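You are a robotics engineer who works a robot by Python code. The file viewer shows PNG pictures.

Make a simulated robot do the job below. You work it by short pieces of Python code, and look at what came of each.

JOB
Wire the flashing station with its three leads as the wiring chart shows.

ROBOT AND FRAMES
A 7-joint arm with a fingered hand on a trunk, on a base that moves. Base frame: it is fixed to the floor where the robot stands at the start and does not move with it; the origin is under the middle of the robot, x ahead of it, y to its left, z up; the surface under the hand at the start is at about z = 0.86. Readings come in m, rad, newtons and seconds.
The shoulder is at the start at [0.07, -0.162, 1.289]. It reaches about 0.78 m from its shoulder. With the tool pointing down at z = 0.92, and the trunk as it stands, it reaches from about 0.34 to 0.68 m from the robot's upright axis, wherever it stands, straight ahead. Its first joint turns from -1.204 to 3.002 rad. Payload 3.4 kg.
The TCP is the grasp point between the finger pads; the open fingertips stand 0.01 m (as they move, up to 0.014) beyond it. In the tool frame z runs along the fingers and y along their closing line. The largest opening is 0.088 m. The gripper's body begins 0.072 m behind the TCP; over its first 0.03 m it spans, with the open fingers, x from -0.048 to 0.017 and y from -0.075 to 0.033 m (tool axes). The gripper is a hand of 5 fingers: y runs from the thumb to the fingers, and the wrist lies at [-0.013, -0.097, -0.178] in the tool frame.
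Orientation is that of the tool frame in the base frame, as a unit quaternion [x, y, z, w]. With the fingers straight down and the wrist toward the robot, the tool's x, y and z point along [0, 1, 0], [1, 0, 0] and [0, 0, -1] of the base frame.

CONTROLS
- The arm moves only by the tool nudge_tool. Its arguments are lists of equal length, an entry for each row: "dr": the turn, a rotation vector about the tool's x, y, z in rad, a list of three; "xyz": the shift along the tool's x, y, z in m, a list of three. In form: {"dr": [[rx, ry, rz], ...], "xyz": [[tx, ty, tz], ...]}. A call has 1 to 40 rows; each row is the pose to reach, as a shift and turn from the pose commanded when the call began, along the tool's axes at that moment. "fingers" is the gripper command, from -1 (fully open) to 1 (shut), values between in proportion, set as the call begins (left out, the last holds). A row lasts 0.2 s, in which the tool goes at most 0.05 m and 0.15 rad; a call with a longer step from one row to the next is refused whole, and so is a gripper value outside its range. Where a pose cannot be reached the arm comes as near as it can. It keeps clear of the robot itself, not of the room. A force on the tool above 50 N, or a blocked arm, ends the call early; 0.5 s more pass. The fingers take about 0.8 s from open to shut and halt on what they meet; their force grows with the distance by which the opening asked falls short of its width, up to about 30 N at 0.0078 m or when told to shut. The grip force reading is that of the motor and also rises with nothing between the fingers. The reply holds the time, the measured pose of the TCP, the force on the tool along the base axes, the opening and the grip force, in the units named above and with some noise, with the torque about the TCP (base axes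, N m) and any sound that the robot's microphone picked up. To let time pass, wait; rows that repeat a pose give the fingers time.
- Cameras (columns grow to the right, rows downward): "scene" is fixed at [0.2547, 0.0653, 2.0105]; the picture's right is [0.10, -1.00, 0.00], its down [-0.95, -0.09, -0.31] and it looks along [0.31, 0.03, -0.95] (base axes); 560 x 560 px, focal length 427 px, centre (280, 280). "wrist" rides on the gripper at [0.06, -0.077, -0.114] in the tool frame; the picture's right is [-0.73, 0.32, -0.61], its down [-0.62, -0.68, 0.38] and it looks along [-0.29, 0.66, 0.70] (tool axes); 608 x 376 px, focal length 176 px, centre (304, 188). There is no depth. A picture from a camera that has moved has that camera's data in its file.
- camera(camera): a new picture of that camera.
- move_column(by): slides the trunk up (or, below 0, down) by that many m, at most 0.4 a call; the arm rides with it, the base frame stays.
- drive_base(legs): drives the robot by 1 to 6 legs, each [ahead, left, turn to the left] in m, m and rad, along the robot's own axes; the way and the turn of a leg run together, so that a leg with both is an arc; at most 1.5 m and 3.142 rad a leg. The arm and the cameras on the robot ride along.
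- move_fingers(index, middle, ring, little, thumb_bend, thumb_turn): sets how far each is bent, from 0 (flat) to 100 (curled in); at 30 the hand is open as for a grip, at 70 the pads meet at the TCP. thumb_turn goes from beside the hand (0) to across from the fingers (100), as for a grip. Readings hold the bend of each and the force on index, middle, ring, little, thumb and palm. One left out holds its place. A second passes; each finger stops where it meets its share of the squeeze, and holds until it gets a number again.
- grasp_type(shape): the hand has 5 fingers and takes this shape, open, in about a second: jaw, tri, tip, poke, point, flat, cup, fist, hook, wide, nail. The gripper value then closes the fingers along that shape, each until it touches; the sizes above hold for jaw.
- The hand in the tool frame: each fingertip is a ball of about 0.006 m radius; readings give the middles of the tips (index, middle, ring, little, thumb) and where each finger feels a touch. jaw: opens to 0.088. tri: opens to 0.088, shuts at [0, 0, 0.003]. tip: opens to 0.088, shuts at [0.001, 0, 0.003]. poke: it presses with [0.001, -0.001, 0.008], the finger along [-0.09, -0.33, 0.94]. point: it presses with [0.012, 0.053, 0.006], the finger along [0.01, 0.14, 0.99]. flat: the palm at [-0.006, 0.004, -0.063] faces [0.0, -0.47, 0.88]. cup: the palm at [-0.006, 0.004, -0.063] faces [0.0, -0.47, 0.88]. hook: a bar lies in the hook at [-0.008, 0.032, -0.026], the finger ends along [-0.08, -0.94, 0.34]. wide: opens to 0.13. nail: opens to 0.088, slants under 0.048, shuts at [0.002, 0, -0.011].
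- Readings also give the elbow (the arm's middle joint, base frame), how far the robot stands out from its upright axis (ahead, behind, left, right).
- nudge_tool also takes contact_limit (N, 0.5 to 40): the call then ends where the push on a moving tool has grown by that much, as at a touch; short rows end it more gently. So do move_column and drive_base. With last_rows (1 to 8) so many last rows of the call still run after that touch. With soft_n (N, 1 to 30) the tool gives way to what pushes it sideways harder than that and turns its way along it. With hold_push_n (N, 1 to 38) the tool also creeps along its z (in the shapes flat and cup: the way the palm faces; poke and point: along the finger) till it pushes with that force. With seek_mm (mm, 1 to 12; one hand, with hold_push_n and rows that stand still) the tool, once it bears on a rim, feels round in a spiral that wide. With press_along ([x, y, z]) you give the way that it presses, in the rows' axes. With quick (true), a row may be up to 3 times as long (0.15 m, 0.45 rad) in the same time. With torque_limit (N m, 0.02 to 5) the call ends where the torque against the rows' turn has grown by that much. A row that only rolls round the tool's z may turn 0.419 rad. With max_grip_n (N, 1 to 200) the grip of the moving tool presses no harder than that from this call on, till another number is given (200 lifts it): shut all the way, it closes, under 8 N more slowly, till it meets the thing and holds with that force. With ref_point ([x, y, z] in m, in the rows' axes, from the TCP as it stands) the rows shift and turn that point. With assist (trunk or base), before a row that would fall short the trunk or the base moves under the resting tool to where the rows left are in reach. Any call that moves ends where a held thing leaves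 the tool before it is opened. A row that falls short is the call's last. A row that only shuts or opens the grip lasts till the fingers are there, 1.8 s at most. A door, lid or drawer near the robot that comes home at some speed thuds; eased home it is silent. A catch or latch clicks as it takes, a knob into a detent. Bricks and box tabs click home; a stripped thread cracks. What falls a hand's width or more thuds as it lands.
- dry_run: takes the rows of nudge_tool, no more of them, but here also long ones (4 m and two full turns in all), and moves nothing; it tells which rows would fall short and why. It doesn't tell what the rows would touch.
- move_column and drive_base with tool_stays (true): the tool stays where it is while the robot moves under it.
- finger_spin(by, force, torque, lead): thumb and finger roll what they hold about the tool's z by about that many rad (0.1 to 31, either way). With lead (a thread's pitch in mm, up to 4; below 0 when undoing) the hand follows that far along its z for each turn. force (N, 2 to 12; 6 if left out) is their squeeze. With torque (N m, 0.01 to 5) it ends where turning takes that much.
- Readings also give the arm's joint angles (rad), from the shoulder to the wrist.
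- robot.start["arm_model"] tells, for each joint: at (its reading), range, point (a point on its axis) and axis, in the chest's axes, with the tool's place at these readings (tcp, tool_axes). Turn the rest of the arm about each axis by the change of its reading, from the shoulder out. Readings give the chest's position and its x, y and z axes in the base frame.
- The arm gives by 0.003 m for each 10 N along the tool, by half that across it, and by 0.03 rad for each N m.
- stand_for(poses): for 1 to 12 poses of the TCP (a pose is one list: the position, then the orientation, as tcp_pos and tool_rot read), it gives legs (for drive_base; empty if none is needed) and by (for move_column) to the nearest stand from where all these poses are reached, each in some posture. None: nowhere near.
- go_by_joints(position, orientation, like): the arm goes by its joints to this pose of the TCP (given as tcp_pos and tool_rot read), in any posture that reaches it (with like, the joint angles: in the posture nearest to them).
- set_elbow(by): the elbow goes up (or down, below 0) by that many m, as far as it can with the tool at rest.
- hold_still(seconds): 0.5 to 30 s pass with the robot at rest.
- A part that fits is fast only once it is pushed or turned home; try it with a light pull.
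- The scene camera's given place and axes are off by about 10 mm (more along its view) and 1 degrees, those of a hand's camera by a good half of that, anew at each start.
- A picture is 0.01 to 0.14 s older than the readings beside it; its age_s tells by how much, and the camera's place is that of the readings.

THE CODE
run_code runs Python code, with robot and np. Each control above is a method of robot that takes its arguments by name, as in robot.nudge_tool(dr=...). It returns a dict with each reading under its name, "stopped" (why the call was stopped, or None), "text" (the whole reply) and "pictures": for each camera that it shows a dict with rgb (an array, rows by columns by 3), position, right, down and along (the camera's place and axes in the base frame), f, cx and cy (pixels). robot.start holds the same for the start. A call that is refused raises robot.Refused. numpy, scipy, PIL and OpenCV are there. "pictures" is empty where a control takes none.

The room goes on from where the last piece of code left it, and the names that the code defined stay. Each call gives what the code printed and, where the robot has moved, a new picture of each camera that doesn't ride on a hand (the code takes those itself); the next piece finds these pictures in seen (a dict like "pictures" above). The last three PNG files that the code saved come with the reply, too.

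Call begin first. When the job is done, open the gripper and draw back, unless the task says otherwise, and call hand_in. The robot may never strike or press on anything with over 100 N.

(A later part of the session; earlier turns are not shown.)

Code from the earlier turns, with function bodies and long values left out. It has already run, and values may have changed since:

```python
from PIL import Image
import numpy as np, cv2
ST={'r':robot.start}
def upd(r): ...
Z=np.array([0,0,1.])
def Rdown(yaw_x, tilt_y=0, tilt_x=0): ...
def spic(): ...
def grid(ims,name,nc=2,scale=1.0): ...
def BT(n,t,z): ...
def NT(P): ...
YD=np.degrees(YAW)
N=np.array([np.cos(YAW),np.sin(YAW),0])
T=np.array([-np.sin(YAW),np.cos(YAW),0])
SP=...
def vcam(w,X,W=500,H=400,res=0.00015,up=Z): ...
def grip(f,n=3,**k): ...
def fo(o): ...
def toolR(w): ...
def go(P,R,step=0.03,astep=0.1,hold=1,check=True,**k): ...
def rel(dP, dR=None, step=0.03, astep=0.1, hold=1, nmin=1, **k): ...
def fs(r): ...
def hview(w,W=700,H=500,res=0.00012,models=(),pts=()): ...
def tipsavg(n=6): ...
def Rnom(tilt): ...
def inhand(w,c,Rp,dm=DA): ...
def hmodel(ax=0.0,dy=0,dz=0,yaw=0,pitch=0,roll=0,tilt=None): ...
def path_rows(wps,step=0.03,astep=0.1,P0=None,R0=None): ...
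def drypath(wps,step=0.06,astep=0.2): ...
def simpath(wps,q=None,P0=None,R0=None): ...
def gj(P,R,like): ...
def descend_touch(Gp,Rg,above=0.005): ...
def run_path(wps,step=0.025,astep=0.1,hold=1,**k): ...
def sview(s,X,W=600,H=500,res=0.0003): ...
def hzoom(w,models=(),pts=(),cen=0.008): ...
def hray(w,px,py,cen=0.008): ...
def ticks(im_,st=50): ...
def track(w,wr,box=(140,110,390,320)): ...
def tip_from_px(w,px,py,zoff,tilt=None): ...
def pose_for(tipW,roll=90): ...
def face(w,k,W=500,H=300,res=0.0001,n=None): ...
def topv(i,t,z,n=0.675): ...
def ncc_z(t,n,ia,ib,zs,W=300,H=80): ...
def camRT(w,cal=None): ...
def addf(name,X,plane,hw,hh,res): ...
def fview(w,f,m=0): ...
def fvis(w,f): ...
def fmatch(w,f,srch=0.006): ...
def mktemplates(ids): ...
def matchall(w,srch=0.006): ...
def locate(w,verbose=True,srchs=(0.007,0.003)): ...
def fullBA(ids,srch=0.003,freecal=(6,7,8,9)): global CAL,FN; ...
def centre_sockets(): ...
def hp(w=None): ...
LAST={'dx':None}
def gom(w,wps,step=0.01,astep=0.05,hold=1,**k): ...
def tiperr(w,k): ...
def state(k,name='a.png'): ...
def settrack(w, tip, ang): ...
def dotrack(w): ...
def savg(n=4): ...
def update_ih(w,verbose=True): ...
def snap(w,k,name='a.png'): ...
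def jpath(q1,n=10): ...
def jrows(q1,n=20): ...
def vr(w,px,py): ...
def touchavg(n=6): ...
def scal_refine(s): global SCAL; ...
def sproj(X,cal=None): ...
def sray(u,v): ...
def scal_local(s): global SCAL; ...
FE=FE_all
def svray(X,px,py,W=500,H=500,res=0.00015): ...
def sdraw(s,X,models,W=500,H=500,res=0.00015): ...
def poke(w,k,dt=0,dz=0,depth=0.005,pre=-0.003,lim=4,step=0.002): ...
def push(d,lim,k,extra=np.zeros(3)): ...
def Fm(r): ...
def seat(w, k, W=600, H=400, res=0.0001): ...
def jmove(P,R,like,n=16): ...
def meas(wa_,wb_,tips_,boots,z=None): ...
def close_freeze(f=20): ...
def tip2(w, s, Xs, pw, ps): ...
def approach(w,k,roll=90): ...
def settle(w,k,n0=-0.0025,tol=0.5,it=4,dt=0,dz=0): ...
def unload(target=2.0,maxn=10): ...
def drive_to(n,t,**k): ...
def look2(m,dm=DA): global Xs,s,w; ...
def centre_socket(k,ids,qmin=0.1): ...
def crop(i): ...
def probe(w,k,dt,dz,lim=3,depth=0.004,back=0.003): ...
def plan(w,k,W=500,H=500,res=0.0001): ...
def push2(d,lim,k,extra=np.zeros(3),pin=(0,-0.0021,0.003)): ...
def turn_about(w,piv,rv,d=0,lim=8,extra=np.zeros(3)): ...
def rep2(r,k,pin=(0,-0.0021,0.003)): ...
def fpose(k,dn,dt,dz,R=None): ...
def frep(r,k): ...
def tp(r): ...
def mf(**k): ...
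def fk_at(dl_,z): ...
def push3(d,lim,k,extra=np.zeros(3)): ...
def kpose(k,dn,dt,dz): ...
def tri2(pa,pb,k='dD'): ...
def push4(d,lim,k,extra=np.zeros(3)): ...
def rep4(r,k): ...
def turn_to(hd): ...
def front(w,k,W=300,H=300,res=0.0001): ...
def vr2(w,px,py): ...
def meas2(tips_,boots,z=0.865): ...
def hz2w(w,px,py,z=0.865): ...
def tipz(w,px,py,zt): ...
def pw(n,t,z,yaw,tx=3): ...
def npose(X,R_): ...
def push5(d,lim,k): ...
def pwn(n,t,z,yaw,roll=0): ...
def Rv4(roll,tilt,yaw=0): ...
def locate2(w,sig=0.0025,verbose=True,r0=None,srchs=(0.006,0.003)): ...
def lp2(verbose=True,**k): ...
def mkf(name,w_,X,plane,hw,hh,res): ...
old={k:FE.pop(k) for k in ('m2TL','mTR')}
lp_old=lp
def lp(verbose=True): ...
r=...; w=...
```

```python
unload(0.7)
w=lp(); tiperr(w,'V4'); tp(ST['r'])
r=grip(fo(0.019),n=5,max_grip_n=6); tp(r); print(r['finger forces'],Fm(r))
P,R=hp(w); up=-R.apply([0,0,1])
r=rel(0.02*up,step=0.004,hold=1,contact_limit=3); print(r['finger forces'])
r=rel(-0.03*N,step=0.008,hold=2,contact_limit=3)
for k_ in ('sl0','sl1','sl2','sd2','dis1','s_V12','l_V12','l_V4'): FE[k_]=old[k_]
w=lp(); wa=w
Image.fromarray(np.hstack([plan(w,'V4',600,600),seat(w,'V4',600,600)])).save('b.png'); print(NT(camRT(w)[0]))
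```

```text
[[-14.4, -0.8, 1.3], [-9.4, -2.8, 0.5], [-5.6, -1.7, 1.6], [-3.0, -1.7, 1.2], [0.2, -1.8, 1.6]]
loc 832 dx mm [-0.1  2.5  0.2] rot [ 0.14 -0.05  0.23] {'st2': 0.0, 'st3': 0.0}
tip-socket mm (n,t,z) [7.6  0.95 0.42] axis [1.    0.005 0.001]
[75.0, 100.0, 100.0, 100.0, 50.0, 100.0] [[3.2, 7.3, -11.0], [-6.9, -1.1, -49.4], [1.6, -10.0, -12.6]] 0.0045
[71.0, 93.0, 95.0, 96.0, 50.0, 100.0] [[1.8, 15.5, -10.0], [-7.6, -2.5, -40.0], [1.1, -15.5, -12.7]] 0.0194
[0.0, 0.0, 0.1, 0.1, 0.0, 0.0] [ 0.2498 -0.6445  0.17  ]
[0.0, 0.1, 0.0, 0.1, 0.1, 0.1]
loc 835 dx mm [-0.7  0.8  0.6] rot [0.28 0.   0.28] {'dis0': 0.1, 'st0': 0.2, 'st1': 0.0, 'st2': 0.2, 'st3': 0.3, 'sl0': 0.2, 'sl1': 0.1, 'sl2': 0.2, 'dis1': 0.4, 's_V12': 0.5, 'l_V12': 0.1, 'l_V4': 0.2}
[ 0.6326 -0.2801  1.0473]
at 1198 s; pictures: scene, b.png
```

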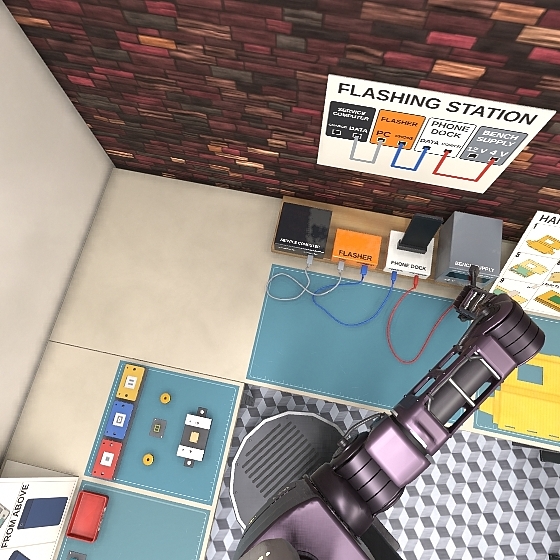

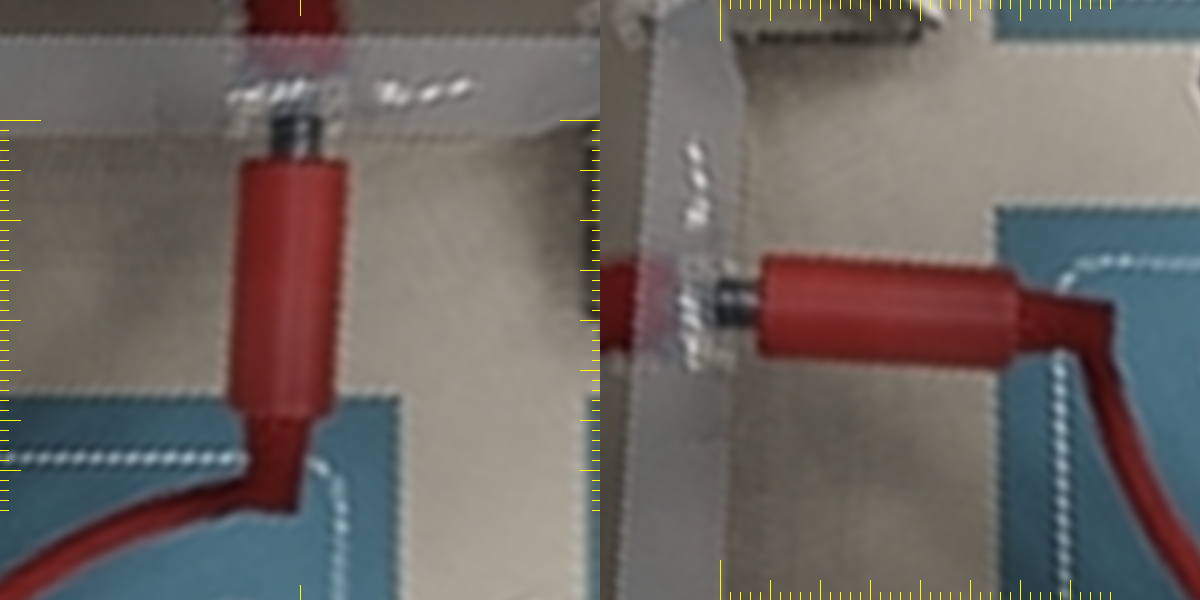

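```python
ft=np.array(ST['r']['fingertips']); NP=np.array([0.0025,-0.0012,-0.0108])
Rg=Rv4(10,32,-3)
simpath([npose(SP['V4']+BT(-0.055,-0.01,0.02),Rg),npose(SP['V4']+BT(-0.019,0,0),Rg),npose(SP['V4']+BT(-0.008,0,0),Rg)])
r=gom(w,[npose(SP['V4']+BT(-0.07,-0.035,0.022),Rg)],step=0.012,astep=0.05,hold=2,contact_limit=3); print(r['joint angles'])
w=lp(); wb=w; Xc=SP['V4']-0.02*N
Image.fromarray(np.hstack([ticks(vcam(wa,Xc,500,350,0.00015)),ticks(vcam(wb,Xc,500,350,0.00015))])).resize((2000,700),Image.LANCZOS).save('a.png'); print(NT(camRT(w)[0]))
```

```text
[ 0.1   1.73 -1.55  1.51 -2.62  0.53  0.62] 0.0001 elbow [ 0.42 -0.23  1.32] wrist [ 0.5  -0.26  1.07]
[ 0.1   1.62 -1.46  1.32 -2.41  0.51  0.35] 0.0 elbow [ 0.42 -0.23  1.29] wrist [ 0.54 -0.25  1.05]
[ 0.11  1.61 -1.44  1.26 -2.34  0.5   0.25] 0.0 elbow [ 0.42 -0.23  1.28] wrist [ 0.55 -0.25  1.05]
[0.154, 1.751, -1.691, 1.513, -2.724, 0.476, 0.731]
loc 837 dx mm [-1.3  1.8  0.2] rot [ 0.32 -0.06  0.2 ] {'st3': 0.8, 'sl2': 0.4, 'dis1': 0.4, 's_V12': 0.2, 'l_V4': 0.1}
[ 0.5857 -0.3084  1.0526]
at 1201 s; pictures: scene, a.png
```

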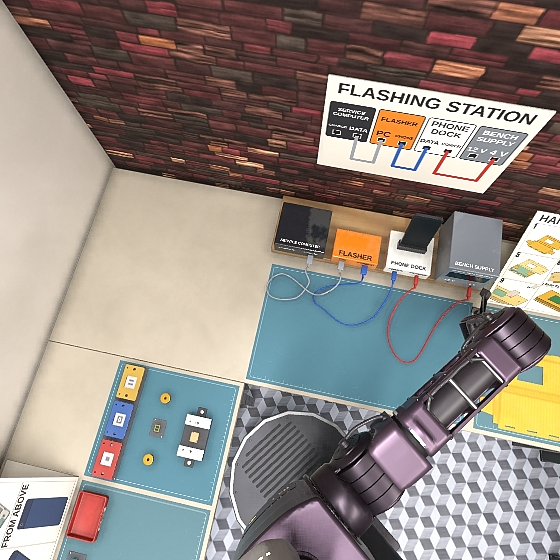

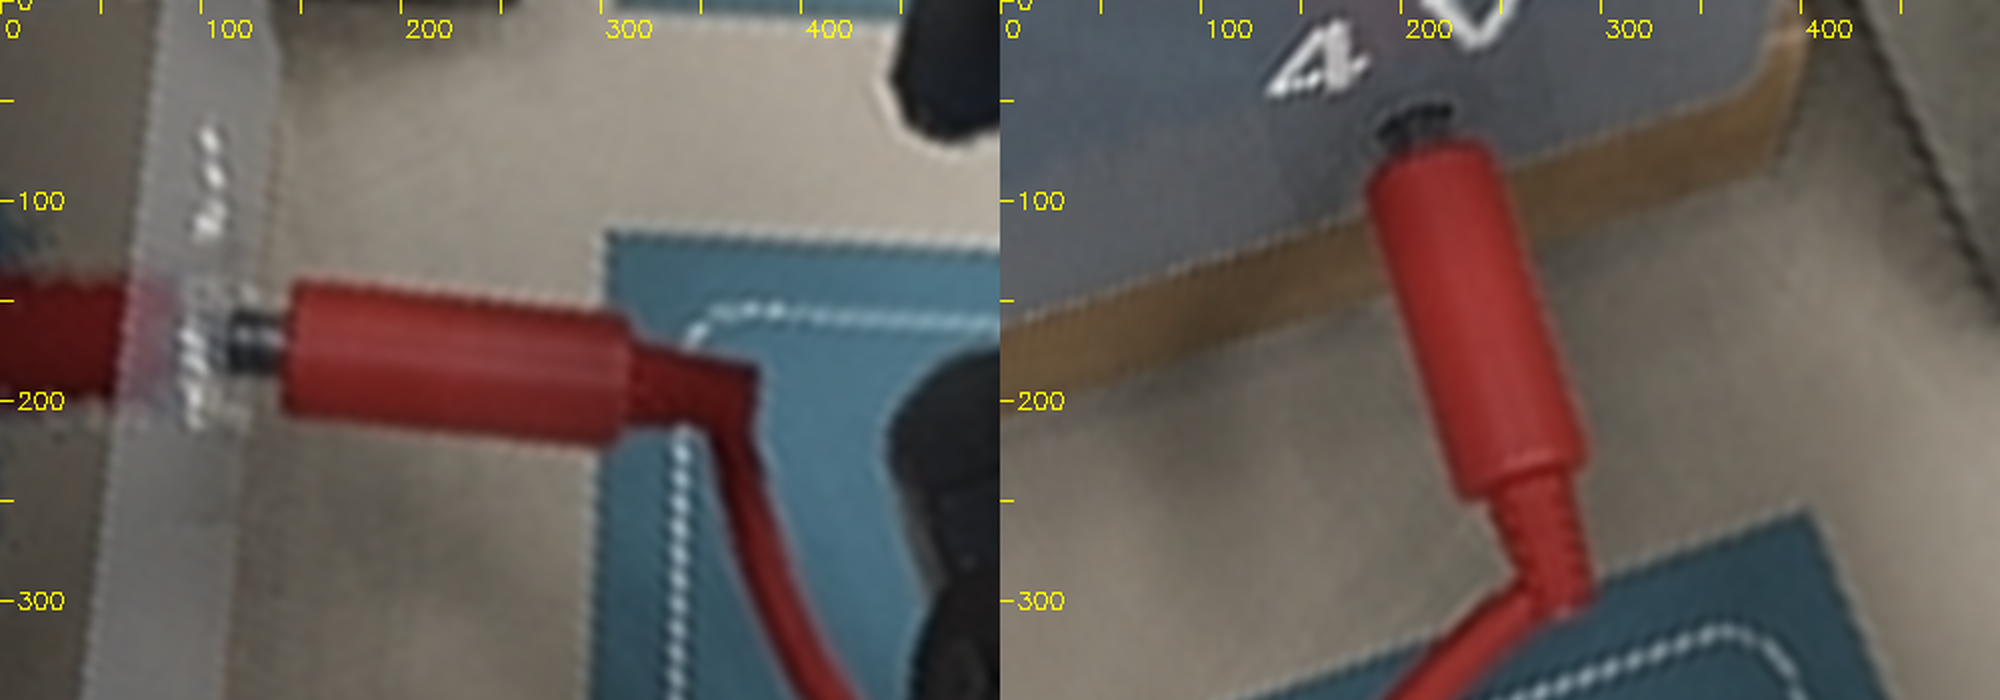

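```python
mo=tri2((115,170),(205,61),'V4'); bf=tri2((143,173),(214,86),'V4'); br=tri2((313,191),(261,238),'V4'); be=tri2((377,199),(281,302),'V4')
ax=(bf-be)/np.linalg.norm(bf-be); print(NT(ax))
Gp=bf-0.015*ax; print(NT(Gp-SP['V4'])*1000)
```

```text
[ 0.2  0.2 -0.4] [0.06 0.06]
[-3.9  0.2 -1.3] [0.04 0.04]
[-29.6   1.6  -1.3] [0.1 0.1]
[-39.4   2.   -2.6] [0.11 0.11]
[ 0.998  -0.0521  0.035 ]
[-18.8467   0.948   -1.8486]
at 1201 s; pictures: none, as the robot has not moved
```

```python
Gp=SP['V4']+BT(-0.0195,0.001,-0.0013); Rg=Rv4(10,32,-7); zt=Rg.apply([0,0,1])
r=gom(w,[npose(Gp-0.025*zt,Rg)],step=0.012,astep=0.05,hold=1,contact_limit=3); w=lp(); P,R=hp(w); print(NT(P+R.apply(NP)-Gp)*1000)
r=gom(w,[npose(Gp-0.008*zt,Rg),npose(Gp,Rg)],step=0.003,hold=2,contact_limit=2.5); w=lp(); P,R=hp(w); print(NT(P+R.apply(NP)-Gp)*1000,r['finger forces'],r['joint angles'])
e=P+R.apply(NP)-Gp
if np.linalg.norm(e)>0.0007:
    r=gom(w,[npose(Gp,Rg)],step=0.002,hold=2,contact_limit=2.5); w=lp(False); P,R=hp(w); print(NT(P+R.apply(NP)-Gp)*1000)
i1=plan(w,'V4',600,600)
r=grip(1,n=6,max_grip_n=5); tp(r); print(r['finger forces'],Fm(r))
ta=touchavg(5); r=ST['r']; tp(r); print((ta[[0,2]]*1000).round(1).tolist())
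w=lp(False); Image.fromarray(np.hstack([i1,plan(w,'V4',600,600)])).save('a.png')
```

```text
loc 838 dx mm [-0.7  2.7  0.5] rot [ 0.34 -0.04  0.3 ] {'st0': 0.1, 'st1': 0.0, 'st2': 0.1, 'st3': 0.3, 'sl0': 0.1, 'sl1': 0.1, 'sl2': 0.1, 'dis1': 2.6, 's_V12': 0.2, 'l_V12': 0.1}
[-12.7219  -2.3835  21.6209]
loc 839 dx mm [-1.6  2.1  0.4] rot [ 0.16 -0.02  0.38] {'st0': 0.2, 'st1': 0.0, 'st2': 0.1, 'st3': 0.2, 'sl0': 0.1, 'sl1': 0.0, 'sl2': 0.1, 'dis1': 1.3, 'l_V12': 0.1}
[-0.4995 -0.5659  0.0783] [0.0, 1.2, 0.0, 0.0, 0.1, 0.1] [0.148, 1.62, -1.461, 1.306, -2.278, 0.565, 0.26]
[-0.5094 -0.6095  0.2743]
[74.0, 98.0, 99.0, 100.0, 50.0, 100.0] [[3.3, 6.7, -9.9], [-7.0, -2.1, -45.3], [1.7, -13.2, -12.5]] 0.007
[3.6, 0.0, 0.1, 0.0, 2.1, 0.0] [-0.7714 -1.1921  0.59  ]
[74.0, 98.0, 99.0, 100.0, 50.0, 100.0] [[3.3, 6.7, -9.9], [-7.0, -2.1, -45.3], [1.7, -13.2, -12.5]] 0.007
[[3.1, 2.9, -11.4], [2.2, -7.9, -12.1]]
at 1211 s; pictures: scene, a.png
```

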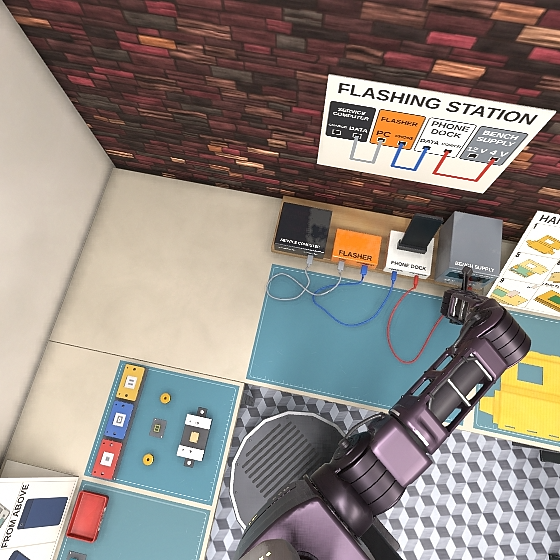

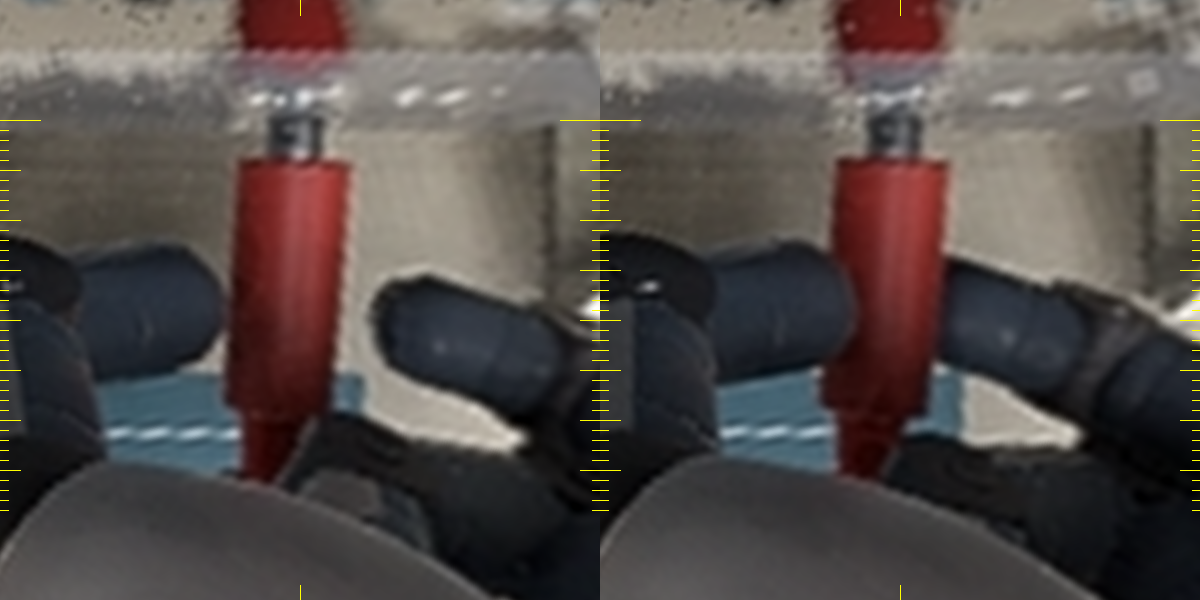

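```python
NP=(ta[0]+ta[2])/2; FK=NP.copy(); w=lp(False); P,R=hp(w); e=NT(P+R.apply(NP)-SP['V4']); print(e*1000)
r=rel(-e[1]*T*0.9-e[2]*Z*0.9,step=0.001,hold=2,contact_limit=4); w=rep4(r,'V4')
ims=[plan(w,'V4',450,550)]
for f_ in (16,27):
    r=grip(1,n=5,max_grip_n=f_); tp(r); w=rep4(r,'V4'); print(r.get('touch')); ims.append(plan(w,'V4',450,550))
Image.fromarray(np.hstack(ims)).save('a.png')
```

```text
[-19.7739   1.7868  -0.1819]
F [-0.5  0.2  0.5] [2.7, 0.0, 0.0, 0.0, 3.3, 0.1] [] idx [-19.5  -8.4  -3.1] thumb [-19.8  11.1   1.7] FK [-19.9   0.6  -0.3]
[75.0, 100.0, 100.0, 100.0, 50.0, 100.0] [[2.3, 6.2, -9.5], [-6.2, -2.4, -48.9], [1.7, -13.2, -12.5]] 0.005
F [-0.8  0.6  0.2] [6.2, 0.0, 0.0, 0.0, 7.1, 0.0] [] idx [-20.2  -8.   -3.6] thumb [-19.9  10.9   2. ] FK [-20.    0.3  -0. ]
[[0.0029, 0.0029, -0.0099], None, None, None, [0.0027, -0.0078, -0.0117]]
[75.0, 100.0, 100.0, 100.0, 50.0, 100.0] [[4.1, 6.1, -10.2], [-6.4, -1.4, -49.5], [1.4, -11.1, -12.8]] 0.0046
F [-1.2  0.4  0.2] [10.8, 0.0, 0.0, 0.1, 10.8, 0.0] [] idx [-18.8  -8.5  -2.6] thumb [-20.3   8.6   1.2] FK [-19.8   0.1  -0.5]
[[0.0031, 0.0025, -0.011], None, None, None, [0.0018, -0.0083, -0.0126]]
at 1214 s; pictures: scene, a.png
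```

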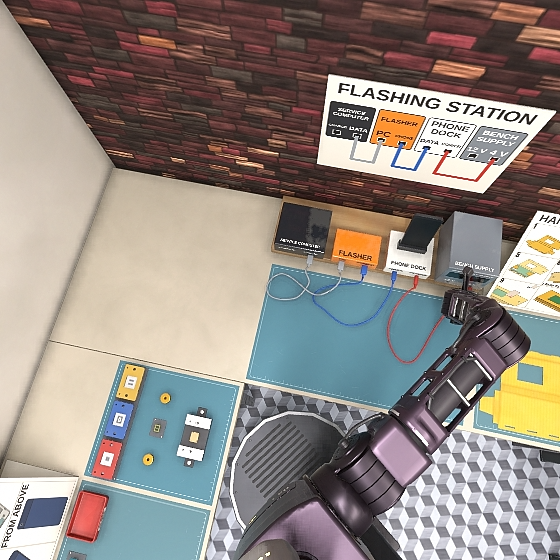

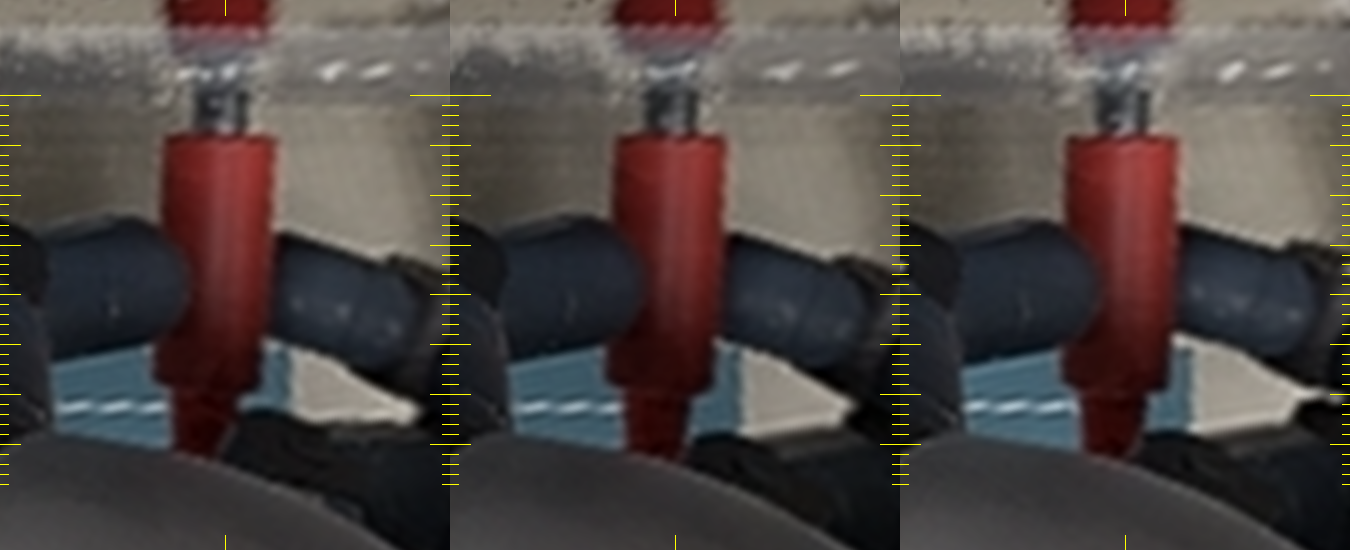

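```python
for i in range(2):
    r=grip(1,n=8,max_grip_n=27); tp(r); print(r['grip_force']); w=rep4(r,'V4'); print(r.get('touch'))
print(r['text'])
Image.fromarray(plan(w,'V4',450,550)).save('a.png')
```

```text
[75.0, 100.0, 100.0, 100.0, 50.0, 100.0] [[2.7, 6.1, -9.9], [-6.4, -1.4, -49.5], [1.9, -11.0, -12.1]] 0.0037
13.9
F [-1.7  0.   0.3] [15.0, 0.0, 0.0, 0.1, 16.3, 0.0] [] idx [-19.6  -7.6  -3.9] thumb [-19.3   9.    0.5] FK [-19.5   0.6  -0.9]
[[0.0022, 0.0026, -0.0109], None, None, None, [0.0027, -0.0081, -0.0117]]
[75.0, 100.0, 100.0, 100.0, 50.0, 100.0] [[2.7, 6.1, -9.9], [-7.0, -1.0, -50.4], [1.9, -11.0, -12.1]] 0.0024
26.9
F [-2.1  1.5 -0. ] [22.8, 0.0, 0.0, 0.1, 24.8, 0.0] [] idx [-19.6  -7.5  -3.8] thumb [-19.3   9.2   0.6] FK [-19.6   0.8  -0.8]
[[0.0035, 0.0036, -0.0108], None, None, None, [0.0029, -0.0065, -0.0104]]
time_s: 1218.1
tcp_pos: [0.5963, -0.4036, 0.8946]
tool_rot: [0.95, -0.145, 0.273, -0.048]
contact_force: [-2.4, 1.7, 1.1]
mean force: [-1.88, 1.72, -0.02]
ft_torque: [-0.03, -0.04, 0.02]
opening: 0.0024
grip_force: 26.9
shape: nail
bend: [75.0, 100.0, 100.0, 100.0, 50.0, 100.0]
finger forces: [22.8, 0.0, 0.0, 0.1, 24.8, 0.0]
fingertips: [[0.0027, 0.0061, -0.0099], [-0.007, -0.001, -0.0504], [-0.0215, -0.0039, -0.0549], [-0.0309, -0.0031, -0.0595], [0.0019, -0.011, -0.0121]]
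touch: [[0.0035, 0.0036, -0.0108], -, -, -, [0.0029, -0.0065, -0.0104]]
joint angles: [0.147, 1.616, -1.463, 1.297, -2.276, 0.56, 0.258]
elbow: [0.395, -0.2748, 1.286]
joints allow a turn about the tool's z of: [1.222, -0.349]
trunk travel left (down, up): [-0.787, 0.153]
robot x, y, heading: [0.0013, -0.0048, 0.801]
stands out: [0.261, 0.261, 0.261, 0.725]
chest position: [0.004, -0.0036, 1.2999]
chest axes: [[0.6956, 0.7184, 0.0004], [-0.7184, 0.6956, 0.0024], [0.0015, -0.002, 1.0]]
at 1218 s; pictures: scene, a.png
```

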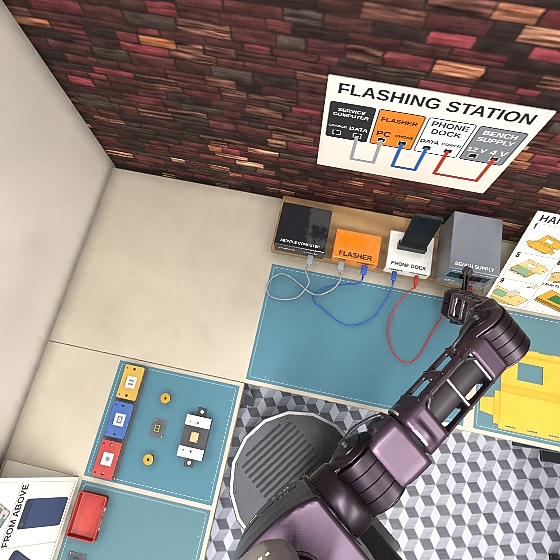

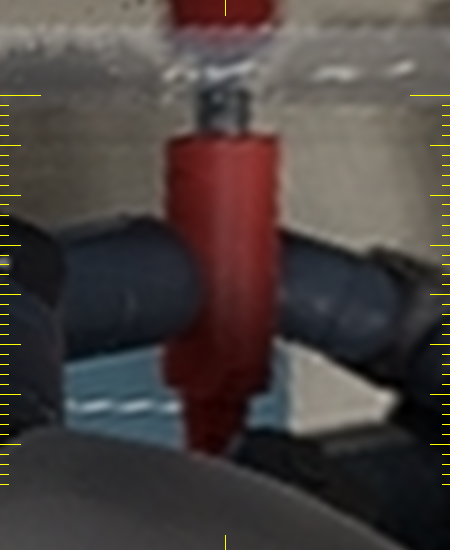

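```python
ims=[]; f=Fm(r)
for i in range(7):
    w,r=push4(0.003 if i<2 else 0.0018,9,'V4',extra=np.clip(f[1],-3,3)*0.00015*T+np.clip(f[2],-3,3)*0.00015*Z); f=Fm(r); ims.append(plan(w,'V4',300,450))
    if f[0]<-21 or abs(f[1])>4 or abs(f[2])>4 or 'heard' in r['text']: break
Image.fromarray(np.hstack(ims)).save('a.png')
```

```text
F [-6.4  0.7 -0. ] [24.0, 0.0, 0.0, 0.1, 25.1, 0.0] [] idx [-18.8  -7.9  -3.4] thumb [-19.8   8.8   1.3] FK [-18.7   0.4  -0.3]
F [-10.1   0.5  -0.1] [24.5, 0.0, 0.1, 0.1, 25.3, 0.0] [] idx [-17.6  -8.9  -3.1] thumb [-19.    7.    0.4] FK [-17.5  -0.6  -0.1]
F [-9.8  0.3 -0.4] [24.6, 0.0, 0.0, 0.0, 26.4, 0.0] ['heard: snap'] idx [-14.5  -7.9  -3.5] thumb [-16.1   7.8   1.3] FK [-14.5   0.4  -0.5]
at 1222 s; pictures: scene, a.png
```

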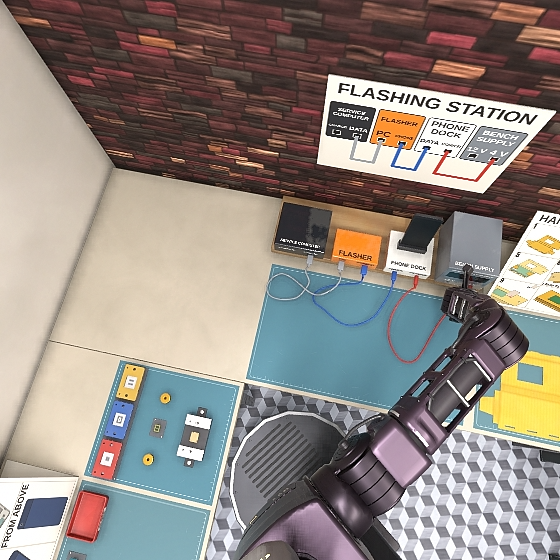

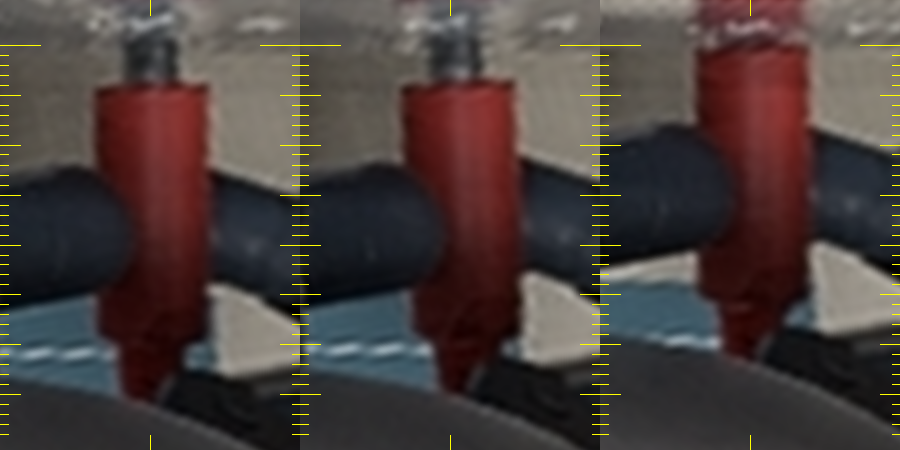

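```python
w,r=push4(0.001,5,'V4'); ims=[plan(w,'V4',400,500)]
unload(2.5); w=lp(False); ims.append(plan(w,'V4',400,500))
r=grip(fo(0.017),n=5,max_grip_n=6); tp(r); print(r['finger forces'],Fm(r))
P,R=hp(w); up=-R.apply([0,0,1])
r=rel(0.022*up,step=0.004,hold=1,contact_limit=3); print(r['finger forces'])
r=rel(-0.012*N+0.01*Z,step=0.008,hold=2,contact_limit=3)
w=lp(); ims.append(plan(w,'V4',400,500)); wV=w
Image.fromarray(np.hstack(ims)).save('a.png')
Image.fromarray(w['rgb']).resize((1216,752),Image.LANCZOS).save('b.png')
```

```text
F [-9.7  1.6 -0.1] [24.1, 0.1, 0.0, 0.1, 27.4, 0.0] [] idx [-14.   -8.2  -3.4] thumb [-15.6   8.3   0.5] FK [-14.    0.1  -0.4]
[[-9.5, 2.2, -0.3], [-3.8, 0.7, -0.1], [-2.5, 0.9, -0.2], [0.1, 2.6, 0.3], [3.5, 1.6, -0.6]]
[72.0, 93.0, 95.0, 97.0, 50.0, 100.0] [[1.8, 14.2, -10.7], [-6.6, -3.5, -40.0], [1.6, -15.1, -10.6]] 0.0178
[0.1, 2.4, 0.1, 0.0, 0.0, 0.1] [0.2317 0.3305 0.75  ]
[0.1, 0.1, 0.0, 0.0, 0.0, 0.1]
loc 864 dx mm [ 0.2  1.2 -1. ] rot [ 0.33 -0.08  0.23] {'dis0': 0.3, 'st0': 0.1, 'st1': 0.1, 'st2': 0.1, 'st3': 0.3, 'sl0': 0.0, 'sl1': 0.1, 'sl2': 0.1, 'dis1': 0.6, 's_V12': 0.4, 'l_V12': 0.1, 'l_V4': 0.0}
at 1235 s; pictures: scene, a.png, b.png
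```

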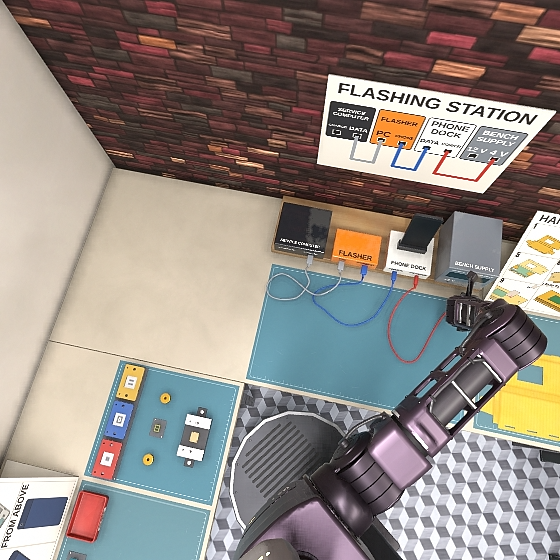

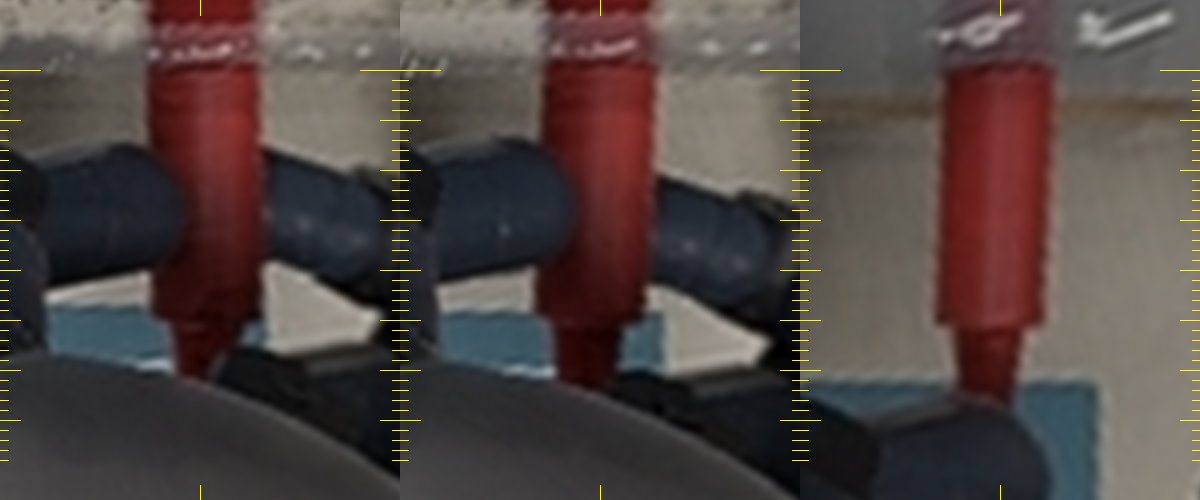

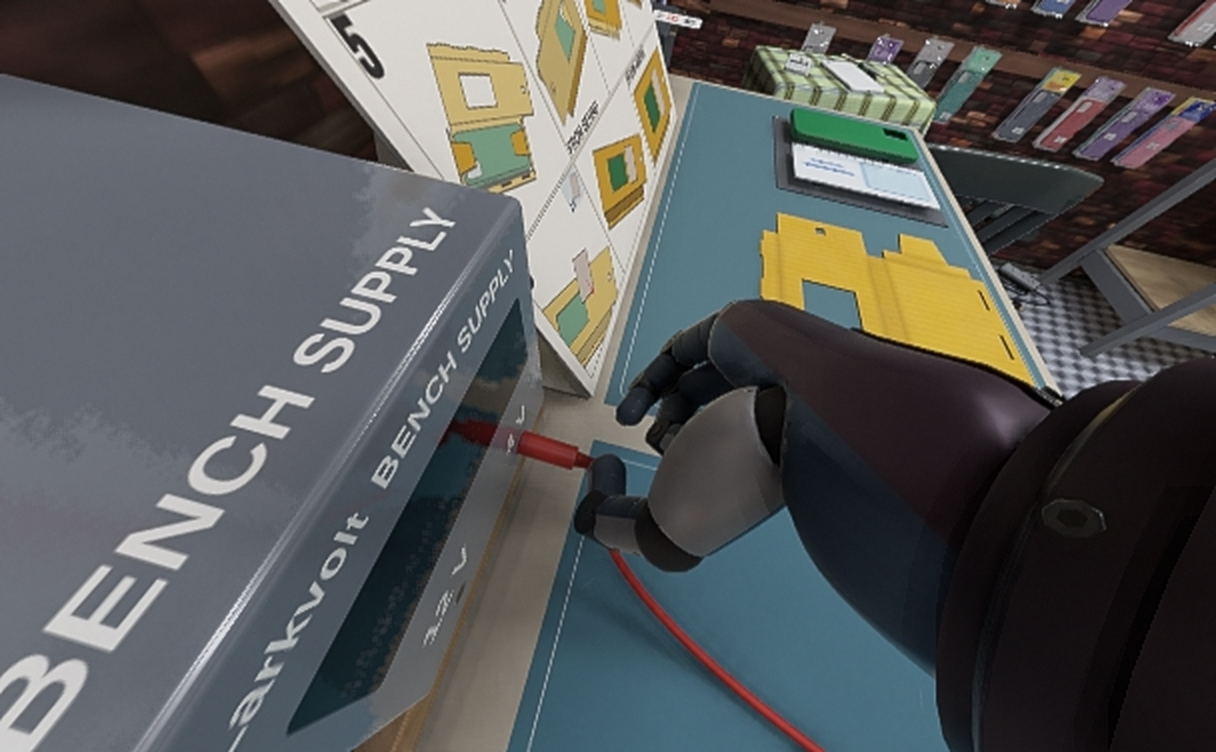

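```python
lp=lp_old
for k_ in ('st0','st1','st2','st3','s_dP'): FE.pop(k_,None)
r=go(BT(0.56,-0.30,0.97),Rv4(5,15),step=0.02); 
r=turn_to(68)
Rv=Rdown(YD,4)
ins=[(BT(0.587,-0.20,0.945),Rv),(BT(0.587,-0.075,0.945),Rv),(BT(0.587,0.02,0.955),Rv)]
simpath(ins); print(drypath(ins))
```

```text
None 67.2 [0.0039, -0.0034, 1.173] [0.459, 1.969, -2.332, 1.634, -2.47, 0.216, 0.494] [0.0054, -0.0045, 1.3007]
[-0.36  1.88 -1.4   1.59 -1.42  0.43 -0.38] 0.0002 elbow [ 0.48 -0.04  1.36] wrist [ 0.56 -0.1   1.12]
[-0.35  1.9  -0.99  1.68 -1.54  0.84 -0.2 ] 0.0 elbow [ 0.48 -0.02  1.37] wrist [0.56 0.02 1.12]
[-0.37  1.79 -0.57  1.65 -1.61  1.24 -0.15] 0.0 elbow [ 0.48 -0.02  1.34] wrist [0.56 0.12 1.13]
(7, 'every row is in reach')
at 1240 s; pictures: scene
```

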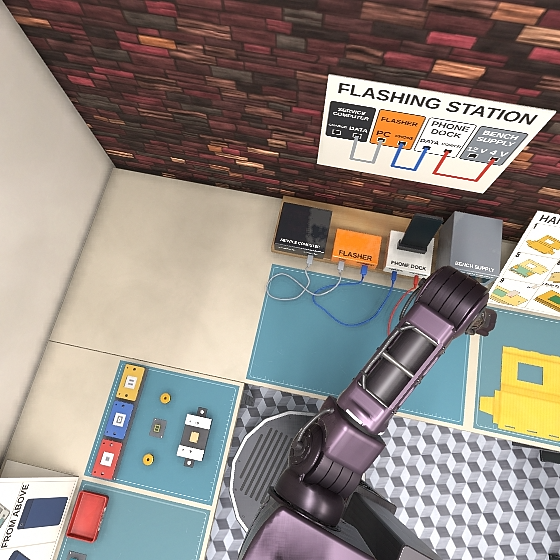

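```python
LAST['dx']=None; ims=[]
r=go(BT(0.56,-0.23,0.96),Rv,step=0.02)
for wp,ks in zip(ins,(('dP','dD'),('fPh','fPC'),('cD',))):
    r=go(*wp,step=0.02,hold=2); w=lp(); print(r['finger forces'],r['contact_force'])
    for k in ks:
        im_=plan(w,k,400,500); cv2.putText(im_,k,(50,30),cv2.FONT_HERSHEY_SIMPLEX,0.9,(0,255,0),2); ims.append(im_)
im_=plan(wV,'V4',400,500); cv2.putText(im_,'V4',(50,30),cv2.FONT_HERSHEY_SIMPLEX,0.9,(0,255,0),2)
grid(ims[::-1]+[im_],'a.png',3)
Image.fromarray(w['rgb']).resize((1216,752),Image.LANCZOS).save('b.png')
```

```text
loc 870 dx mm [-0.3  2.   0.8] rot deg [0.07 0.01 0.27] n 9 med 0.03 {'td0': 0.0, 'td1': 0.0, 'td2': 0.0, 'tdd0': 0.1, 'tdd1': 0.0, 'tdd2': 0.0, 'tdd3': 0.0, 'tdd4': 0.0, 'tdd5': 0.1}
[0.0, 0.0, 0.0, 0.1, 0.1, 0.0] [0.2, 0.9, 0.5]
loc 872 dx mm [-0.4  1.1  0.5] rot deg [0.15 0.01 0.26] n 14 med 0.07 {'tf1': 0.1, 'tf2': 0.1, 'tf3': 0.1, 'td0': 0.1, 'td1': 0.0, 'td2': 0.1, 'tdd0': 0.1, 'tdd1': 0.1, 'tdd2': 0.0, 'tdd3': 0.0, 'tdd4': 0.1, 'tdd5': 0.0, 'tff0': 0.0, 'tff1': 0.1}
[0.0, 0.1, 0.0, 0.1, 0.1, 0.0] [-0.1, 0.0, 1.3]
loc 874 dx mm [-1.6 -0.4  0.7] rot deg [0.17 0.06 0.25] n 16 med 0.06 {'tf0': 0.1, 'tf1': 0.1, 'tf2': 0.1, 'tf3': 0.0, 'td0': 0.1, 'td1': 0.1, 'td2': 0.1, 'tc2': 0.0, 'tdd0': 0.1, 'tdd1': 0.0, 'tdd2': 0.0, 'tdd3': 0.2, 'tdd4': 0.1, 'tdd5': 0.1, 'tff0': 0.0, 'tff1': 0.0}
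[0.0, 0.0, 0.0, 0.1, 0.0, 0.0] [0.2, -0.5, 0.3]
at 1246 s; pictures: scene, a.png, b.png
```

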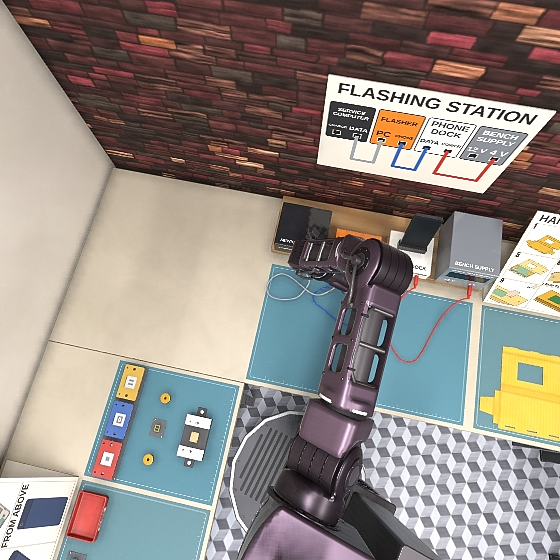

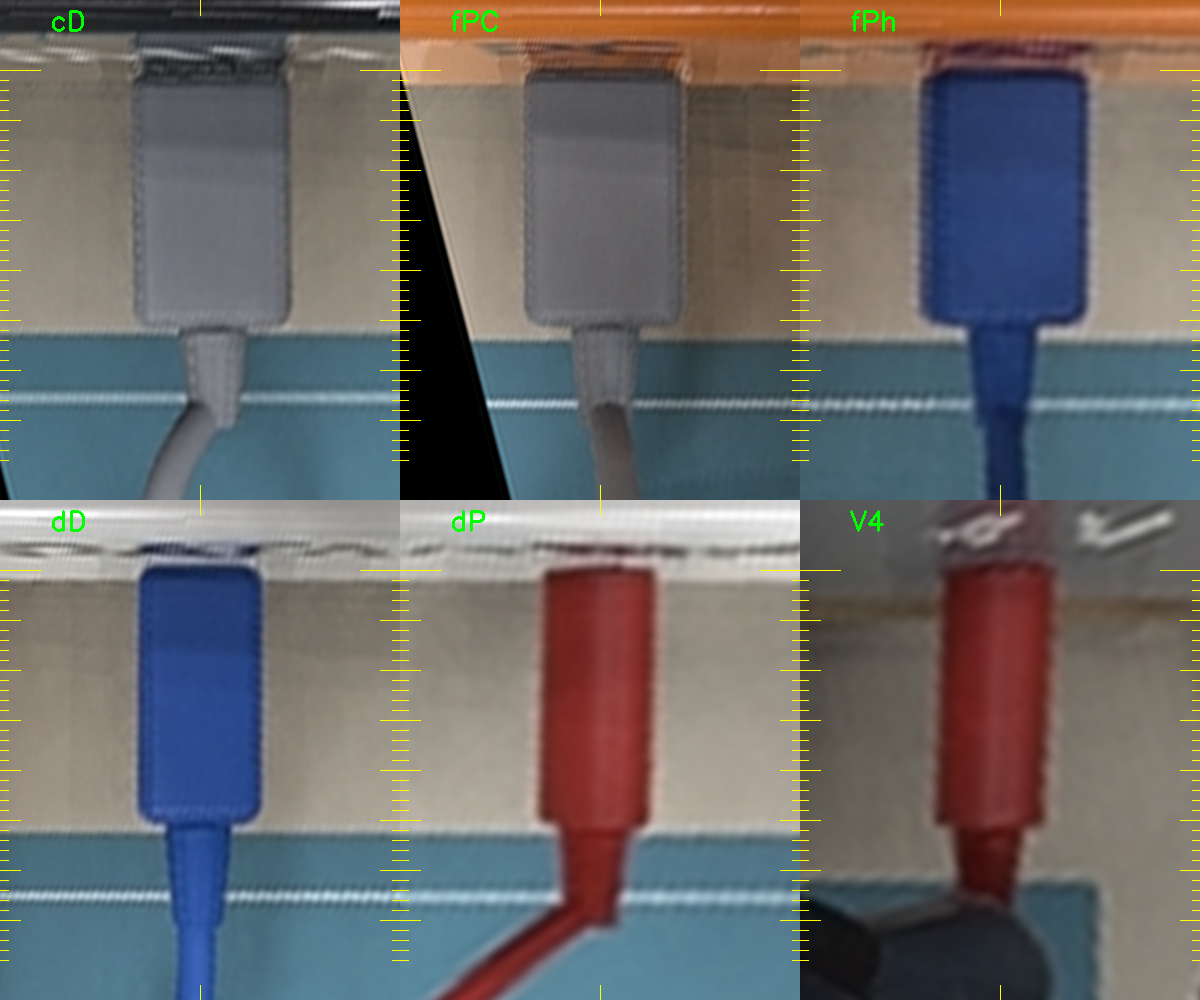

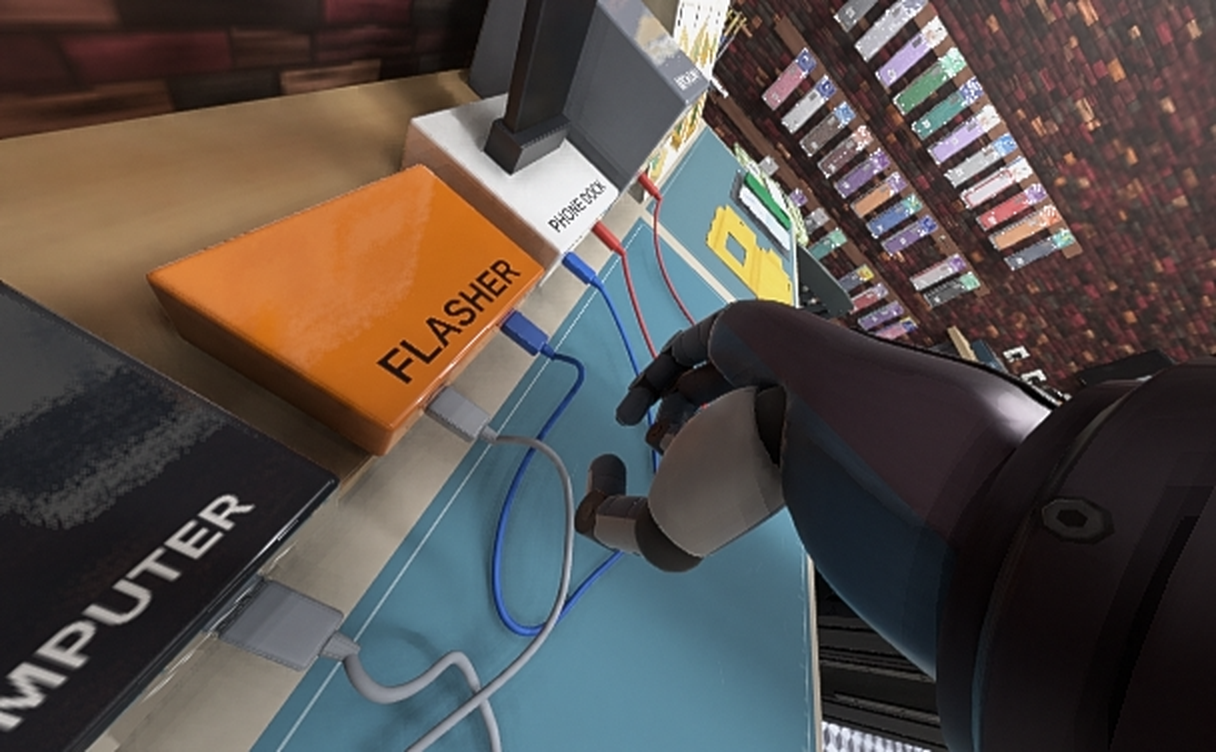

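```python
fin=[(BT(0.55,-0.02,1.0),Rv),(BT(0.47,-0.15,1.04),Rdown(YD-25,0)),(BT(0.40,-0.25,1.06),Rdown(YD-55,0))]
simpath(fin); print(drypath(fin)); r=run_path(fin)
r=upd(robot.grasp_type(shape='jaw')); r=grip(-1,n=4,max_grip_n=200)
r=turn_to(40)
r=upd(robot.hold_still(seconds=3)); print(r['text'])
s=spic(); s0=robot.start['pictures']['scene']['rgb']
Image.fromarray(np.hstack([s0,s['rgb']])).resize((1960,980),Image.LANCZOS).save('a.png')
Image.fromarray(s['rgb'][60:380,240:560]).resize((1120,1120),Image.LANCZOS).save('b.png')
```

```text
[-0.32  2.08 -0.88  1.93 -1.49  0.94 -0.08] 0.0 elbow [0.46 0.   1.42] wrist [0.52 0.08 1.18]
[-0.07  2.24 -1.5   2.07 -1.15  0.68 -0.27] 0.0 elbow [ 0.43 -0.04  1.47] wrist [ 0.5  -0.06  1.22]
[ 0.25  2.29 -2.05  1.97 -0.78  0.71 -0.51] 0.0 elbow [ 0.4  -0.1   1.48] wrist [ 0.47 -0.18  1.24]
(8, 'every row is in reach')
[ 0.5514 -0.0191  1.0035] [-0.305, 2.094, -0.895, 1.944, -1.492, 0.937, -0.075] 0.1 [0.5, 0.0, -0.1]
[ 0.4709 -0.1521  1.0391] [-0.066, 2.244, -1.511, 2.08, -1.171, 0.672, -0.255] 0.0 [-0.6, 0.1, 0.2]
[ 0.4025 -0.2493  1.0601] [0.243, 2.297, -2.044, 1.97, -0.778, 0.723, -0.508] 0.1 [0.2, 0.5, 0.2]
None 40.0 [0.0035, -0.0008, 0.699] [-0.176, 2.307, -1.068, 2.105, -0.977, 0.93, -0.094] [0.0027, -0.0055, 1.3014]
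time_s: 1261.9
tcp_pos: [0.3695, -0.2967, 1.0618]
tool_rot: [0.857, -0.515, -0.004, 0.002]
contact_force: [-0.2, 0.7, -0.6]
mean force: [-0.07, 0.03, 0.06]
ft_torque: [0.03, 0.01, -0.02]
opening: 0.0814
grip_force: 0.1
shape: jaw
bend: [31.0, 30.0, 30.0, 32.0, 35.0, 97.0]
finger forces: [0.1, 0.0, 0.0, 0.0, 0.0, 0.0]
fingertips: [[0.0048, 0.0476, 0.0041], [-0.0085, 0.0504, 0.0034], [-0.0234, 0.0496, -0.0004], [-0.036, 0.0477, -0.0143], [-0.0001, -0.0499, 0.0005]]
joint angles: [-0.176, 2.307, -1.068, 2.103, -0.977, 0.93, -0.096]
elbow: [0.3517, -0.24, 1.4842]
trunk travel left (down, up): [-0.787, 0.153]
robot x, y, heading: [0.0035, -0.0008, 0.699]
stands out: [0.261, 0.261, 0.261, 0.561]
chest position: [0.0028, -0.0055, 1.3014]
chest axes: [[0.7658, 0.643, 0.0003], [-0.643, 0.7658, 0.0024], [0.0014, -0.002, 1.0]]
at 1263 s; pictures: scene, a.png, b.png
```

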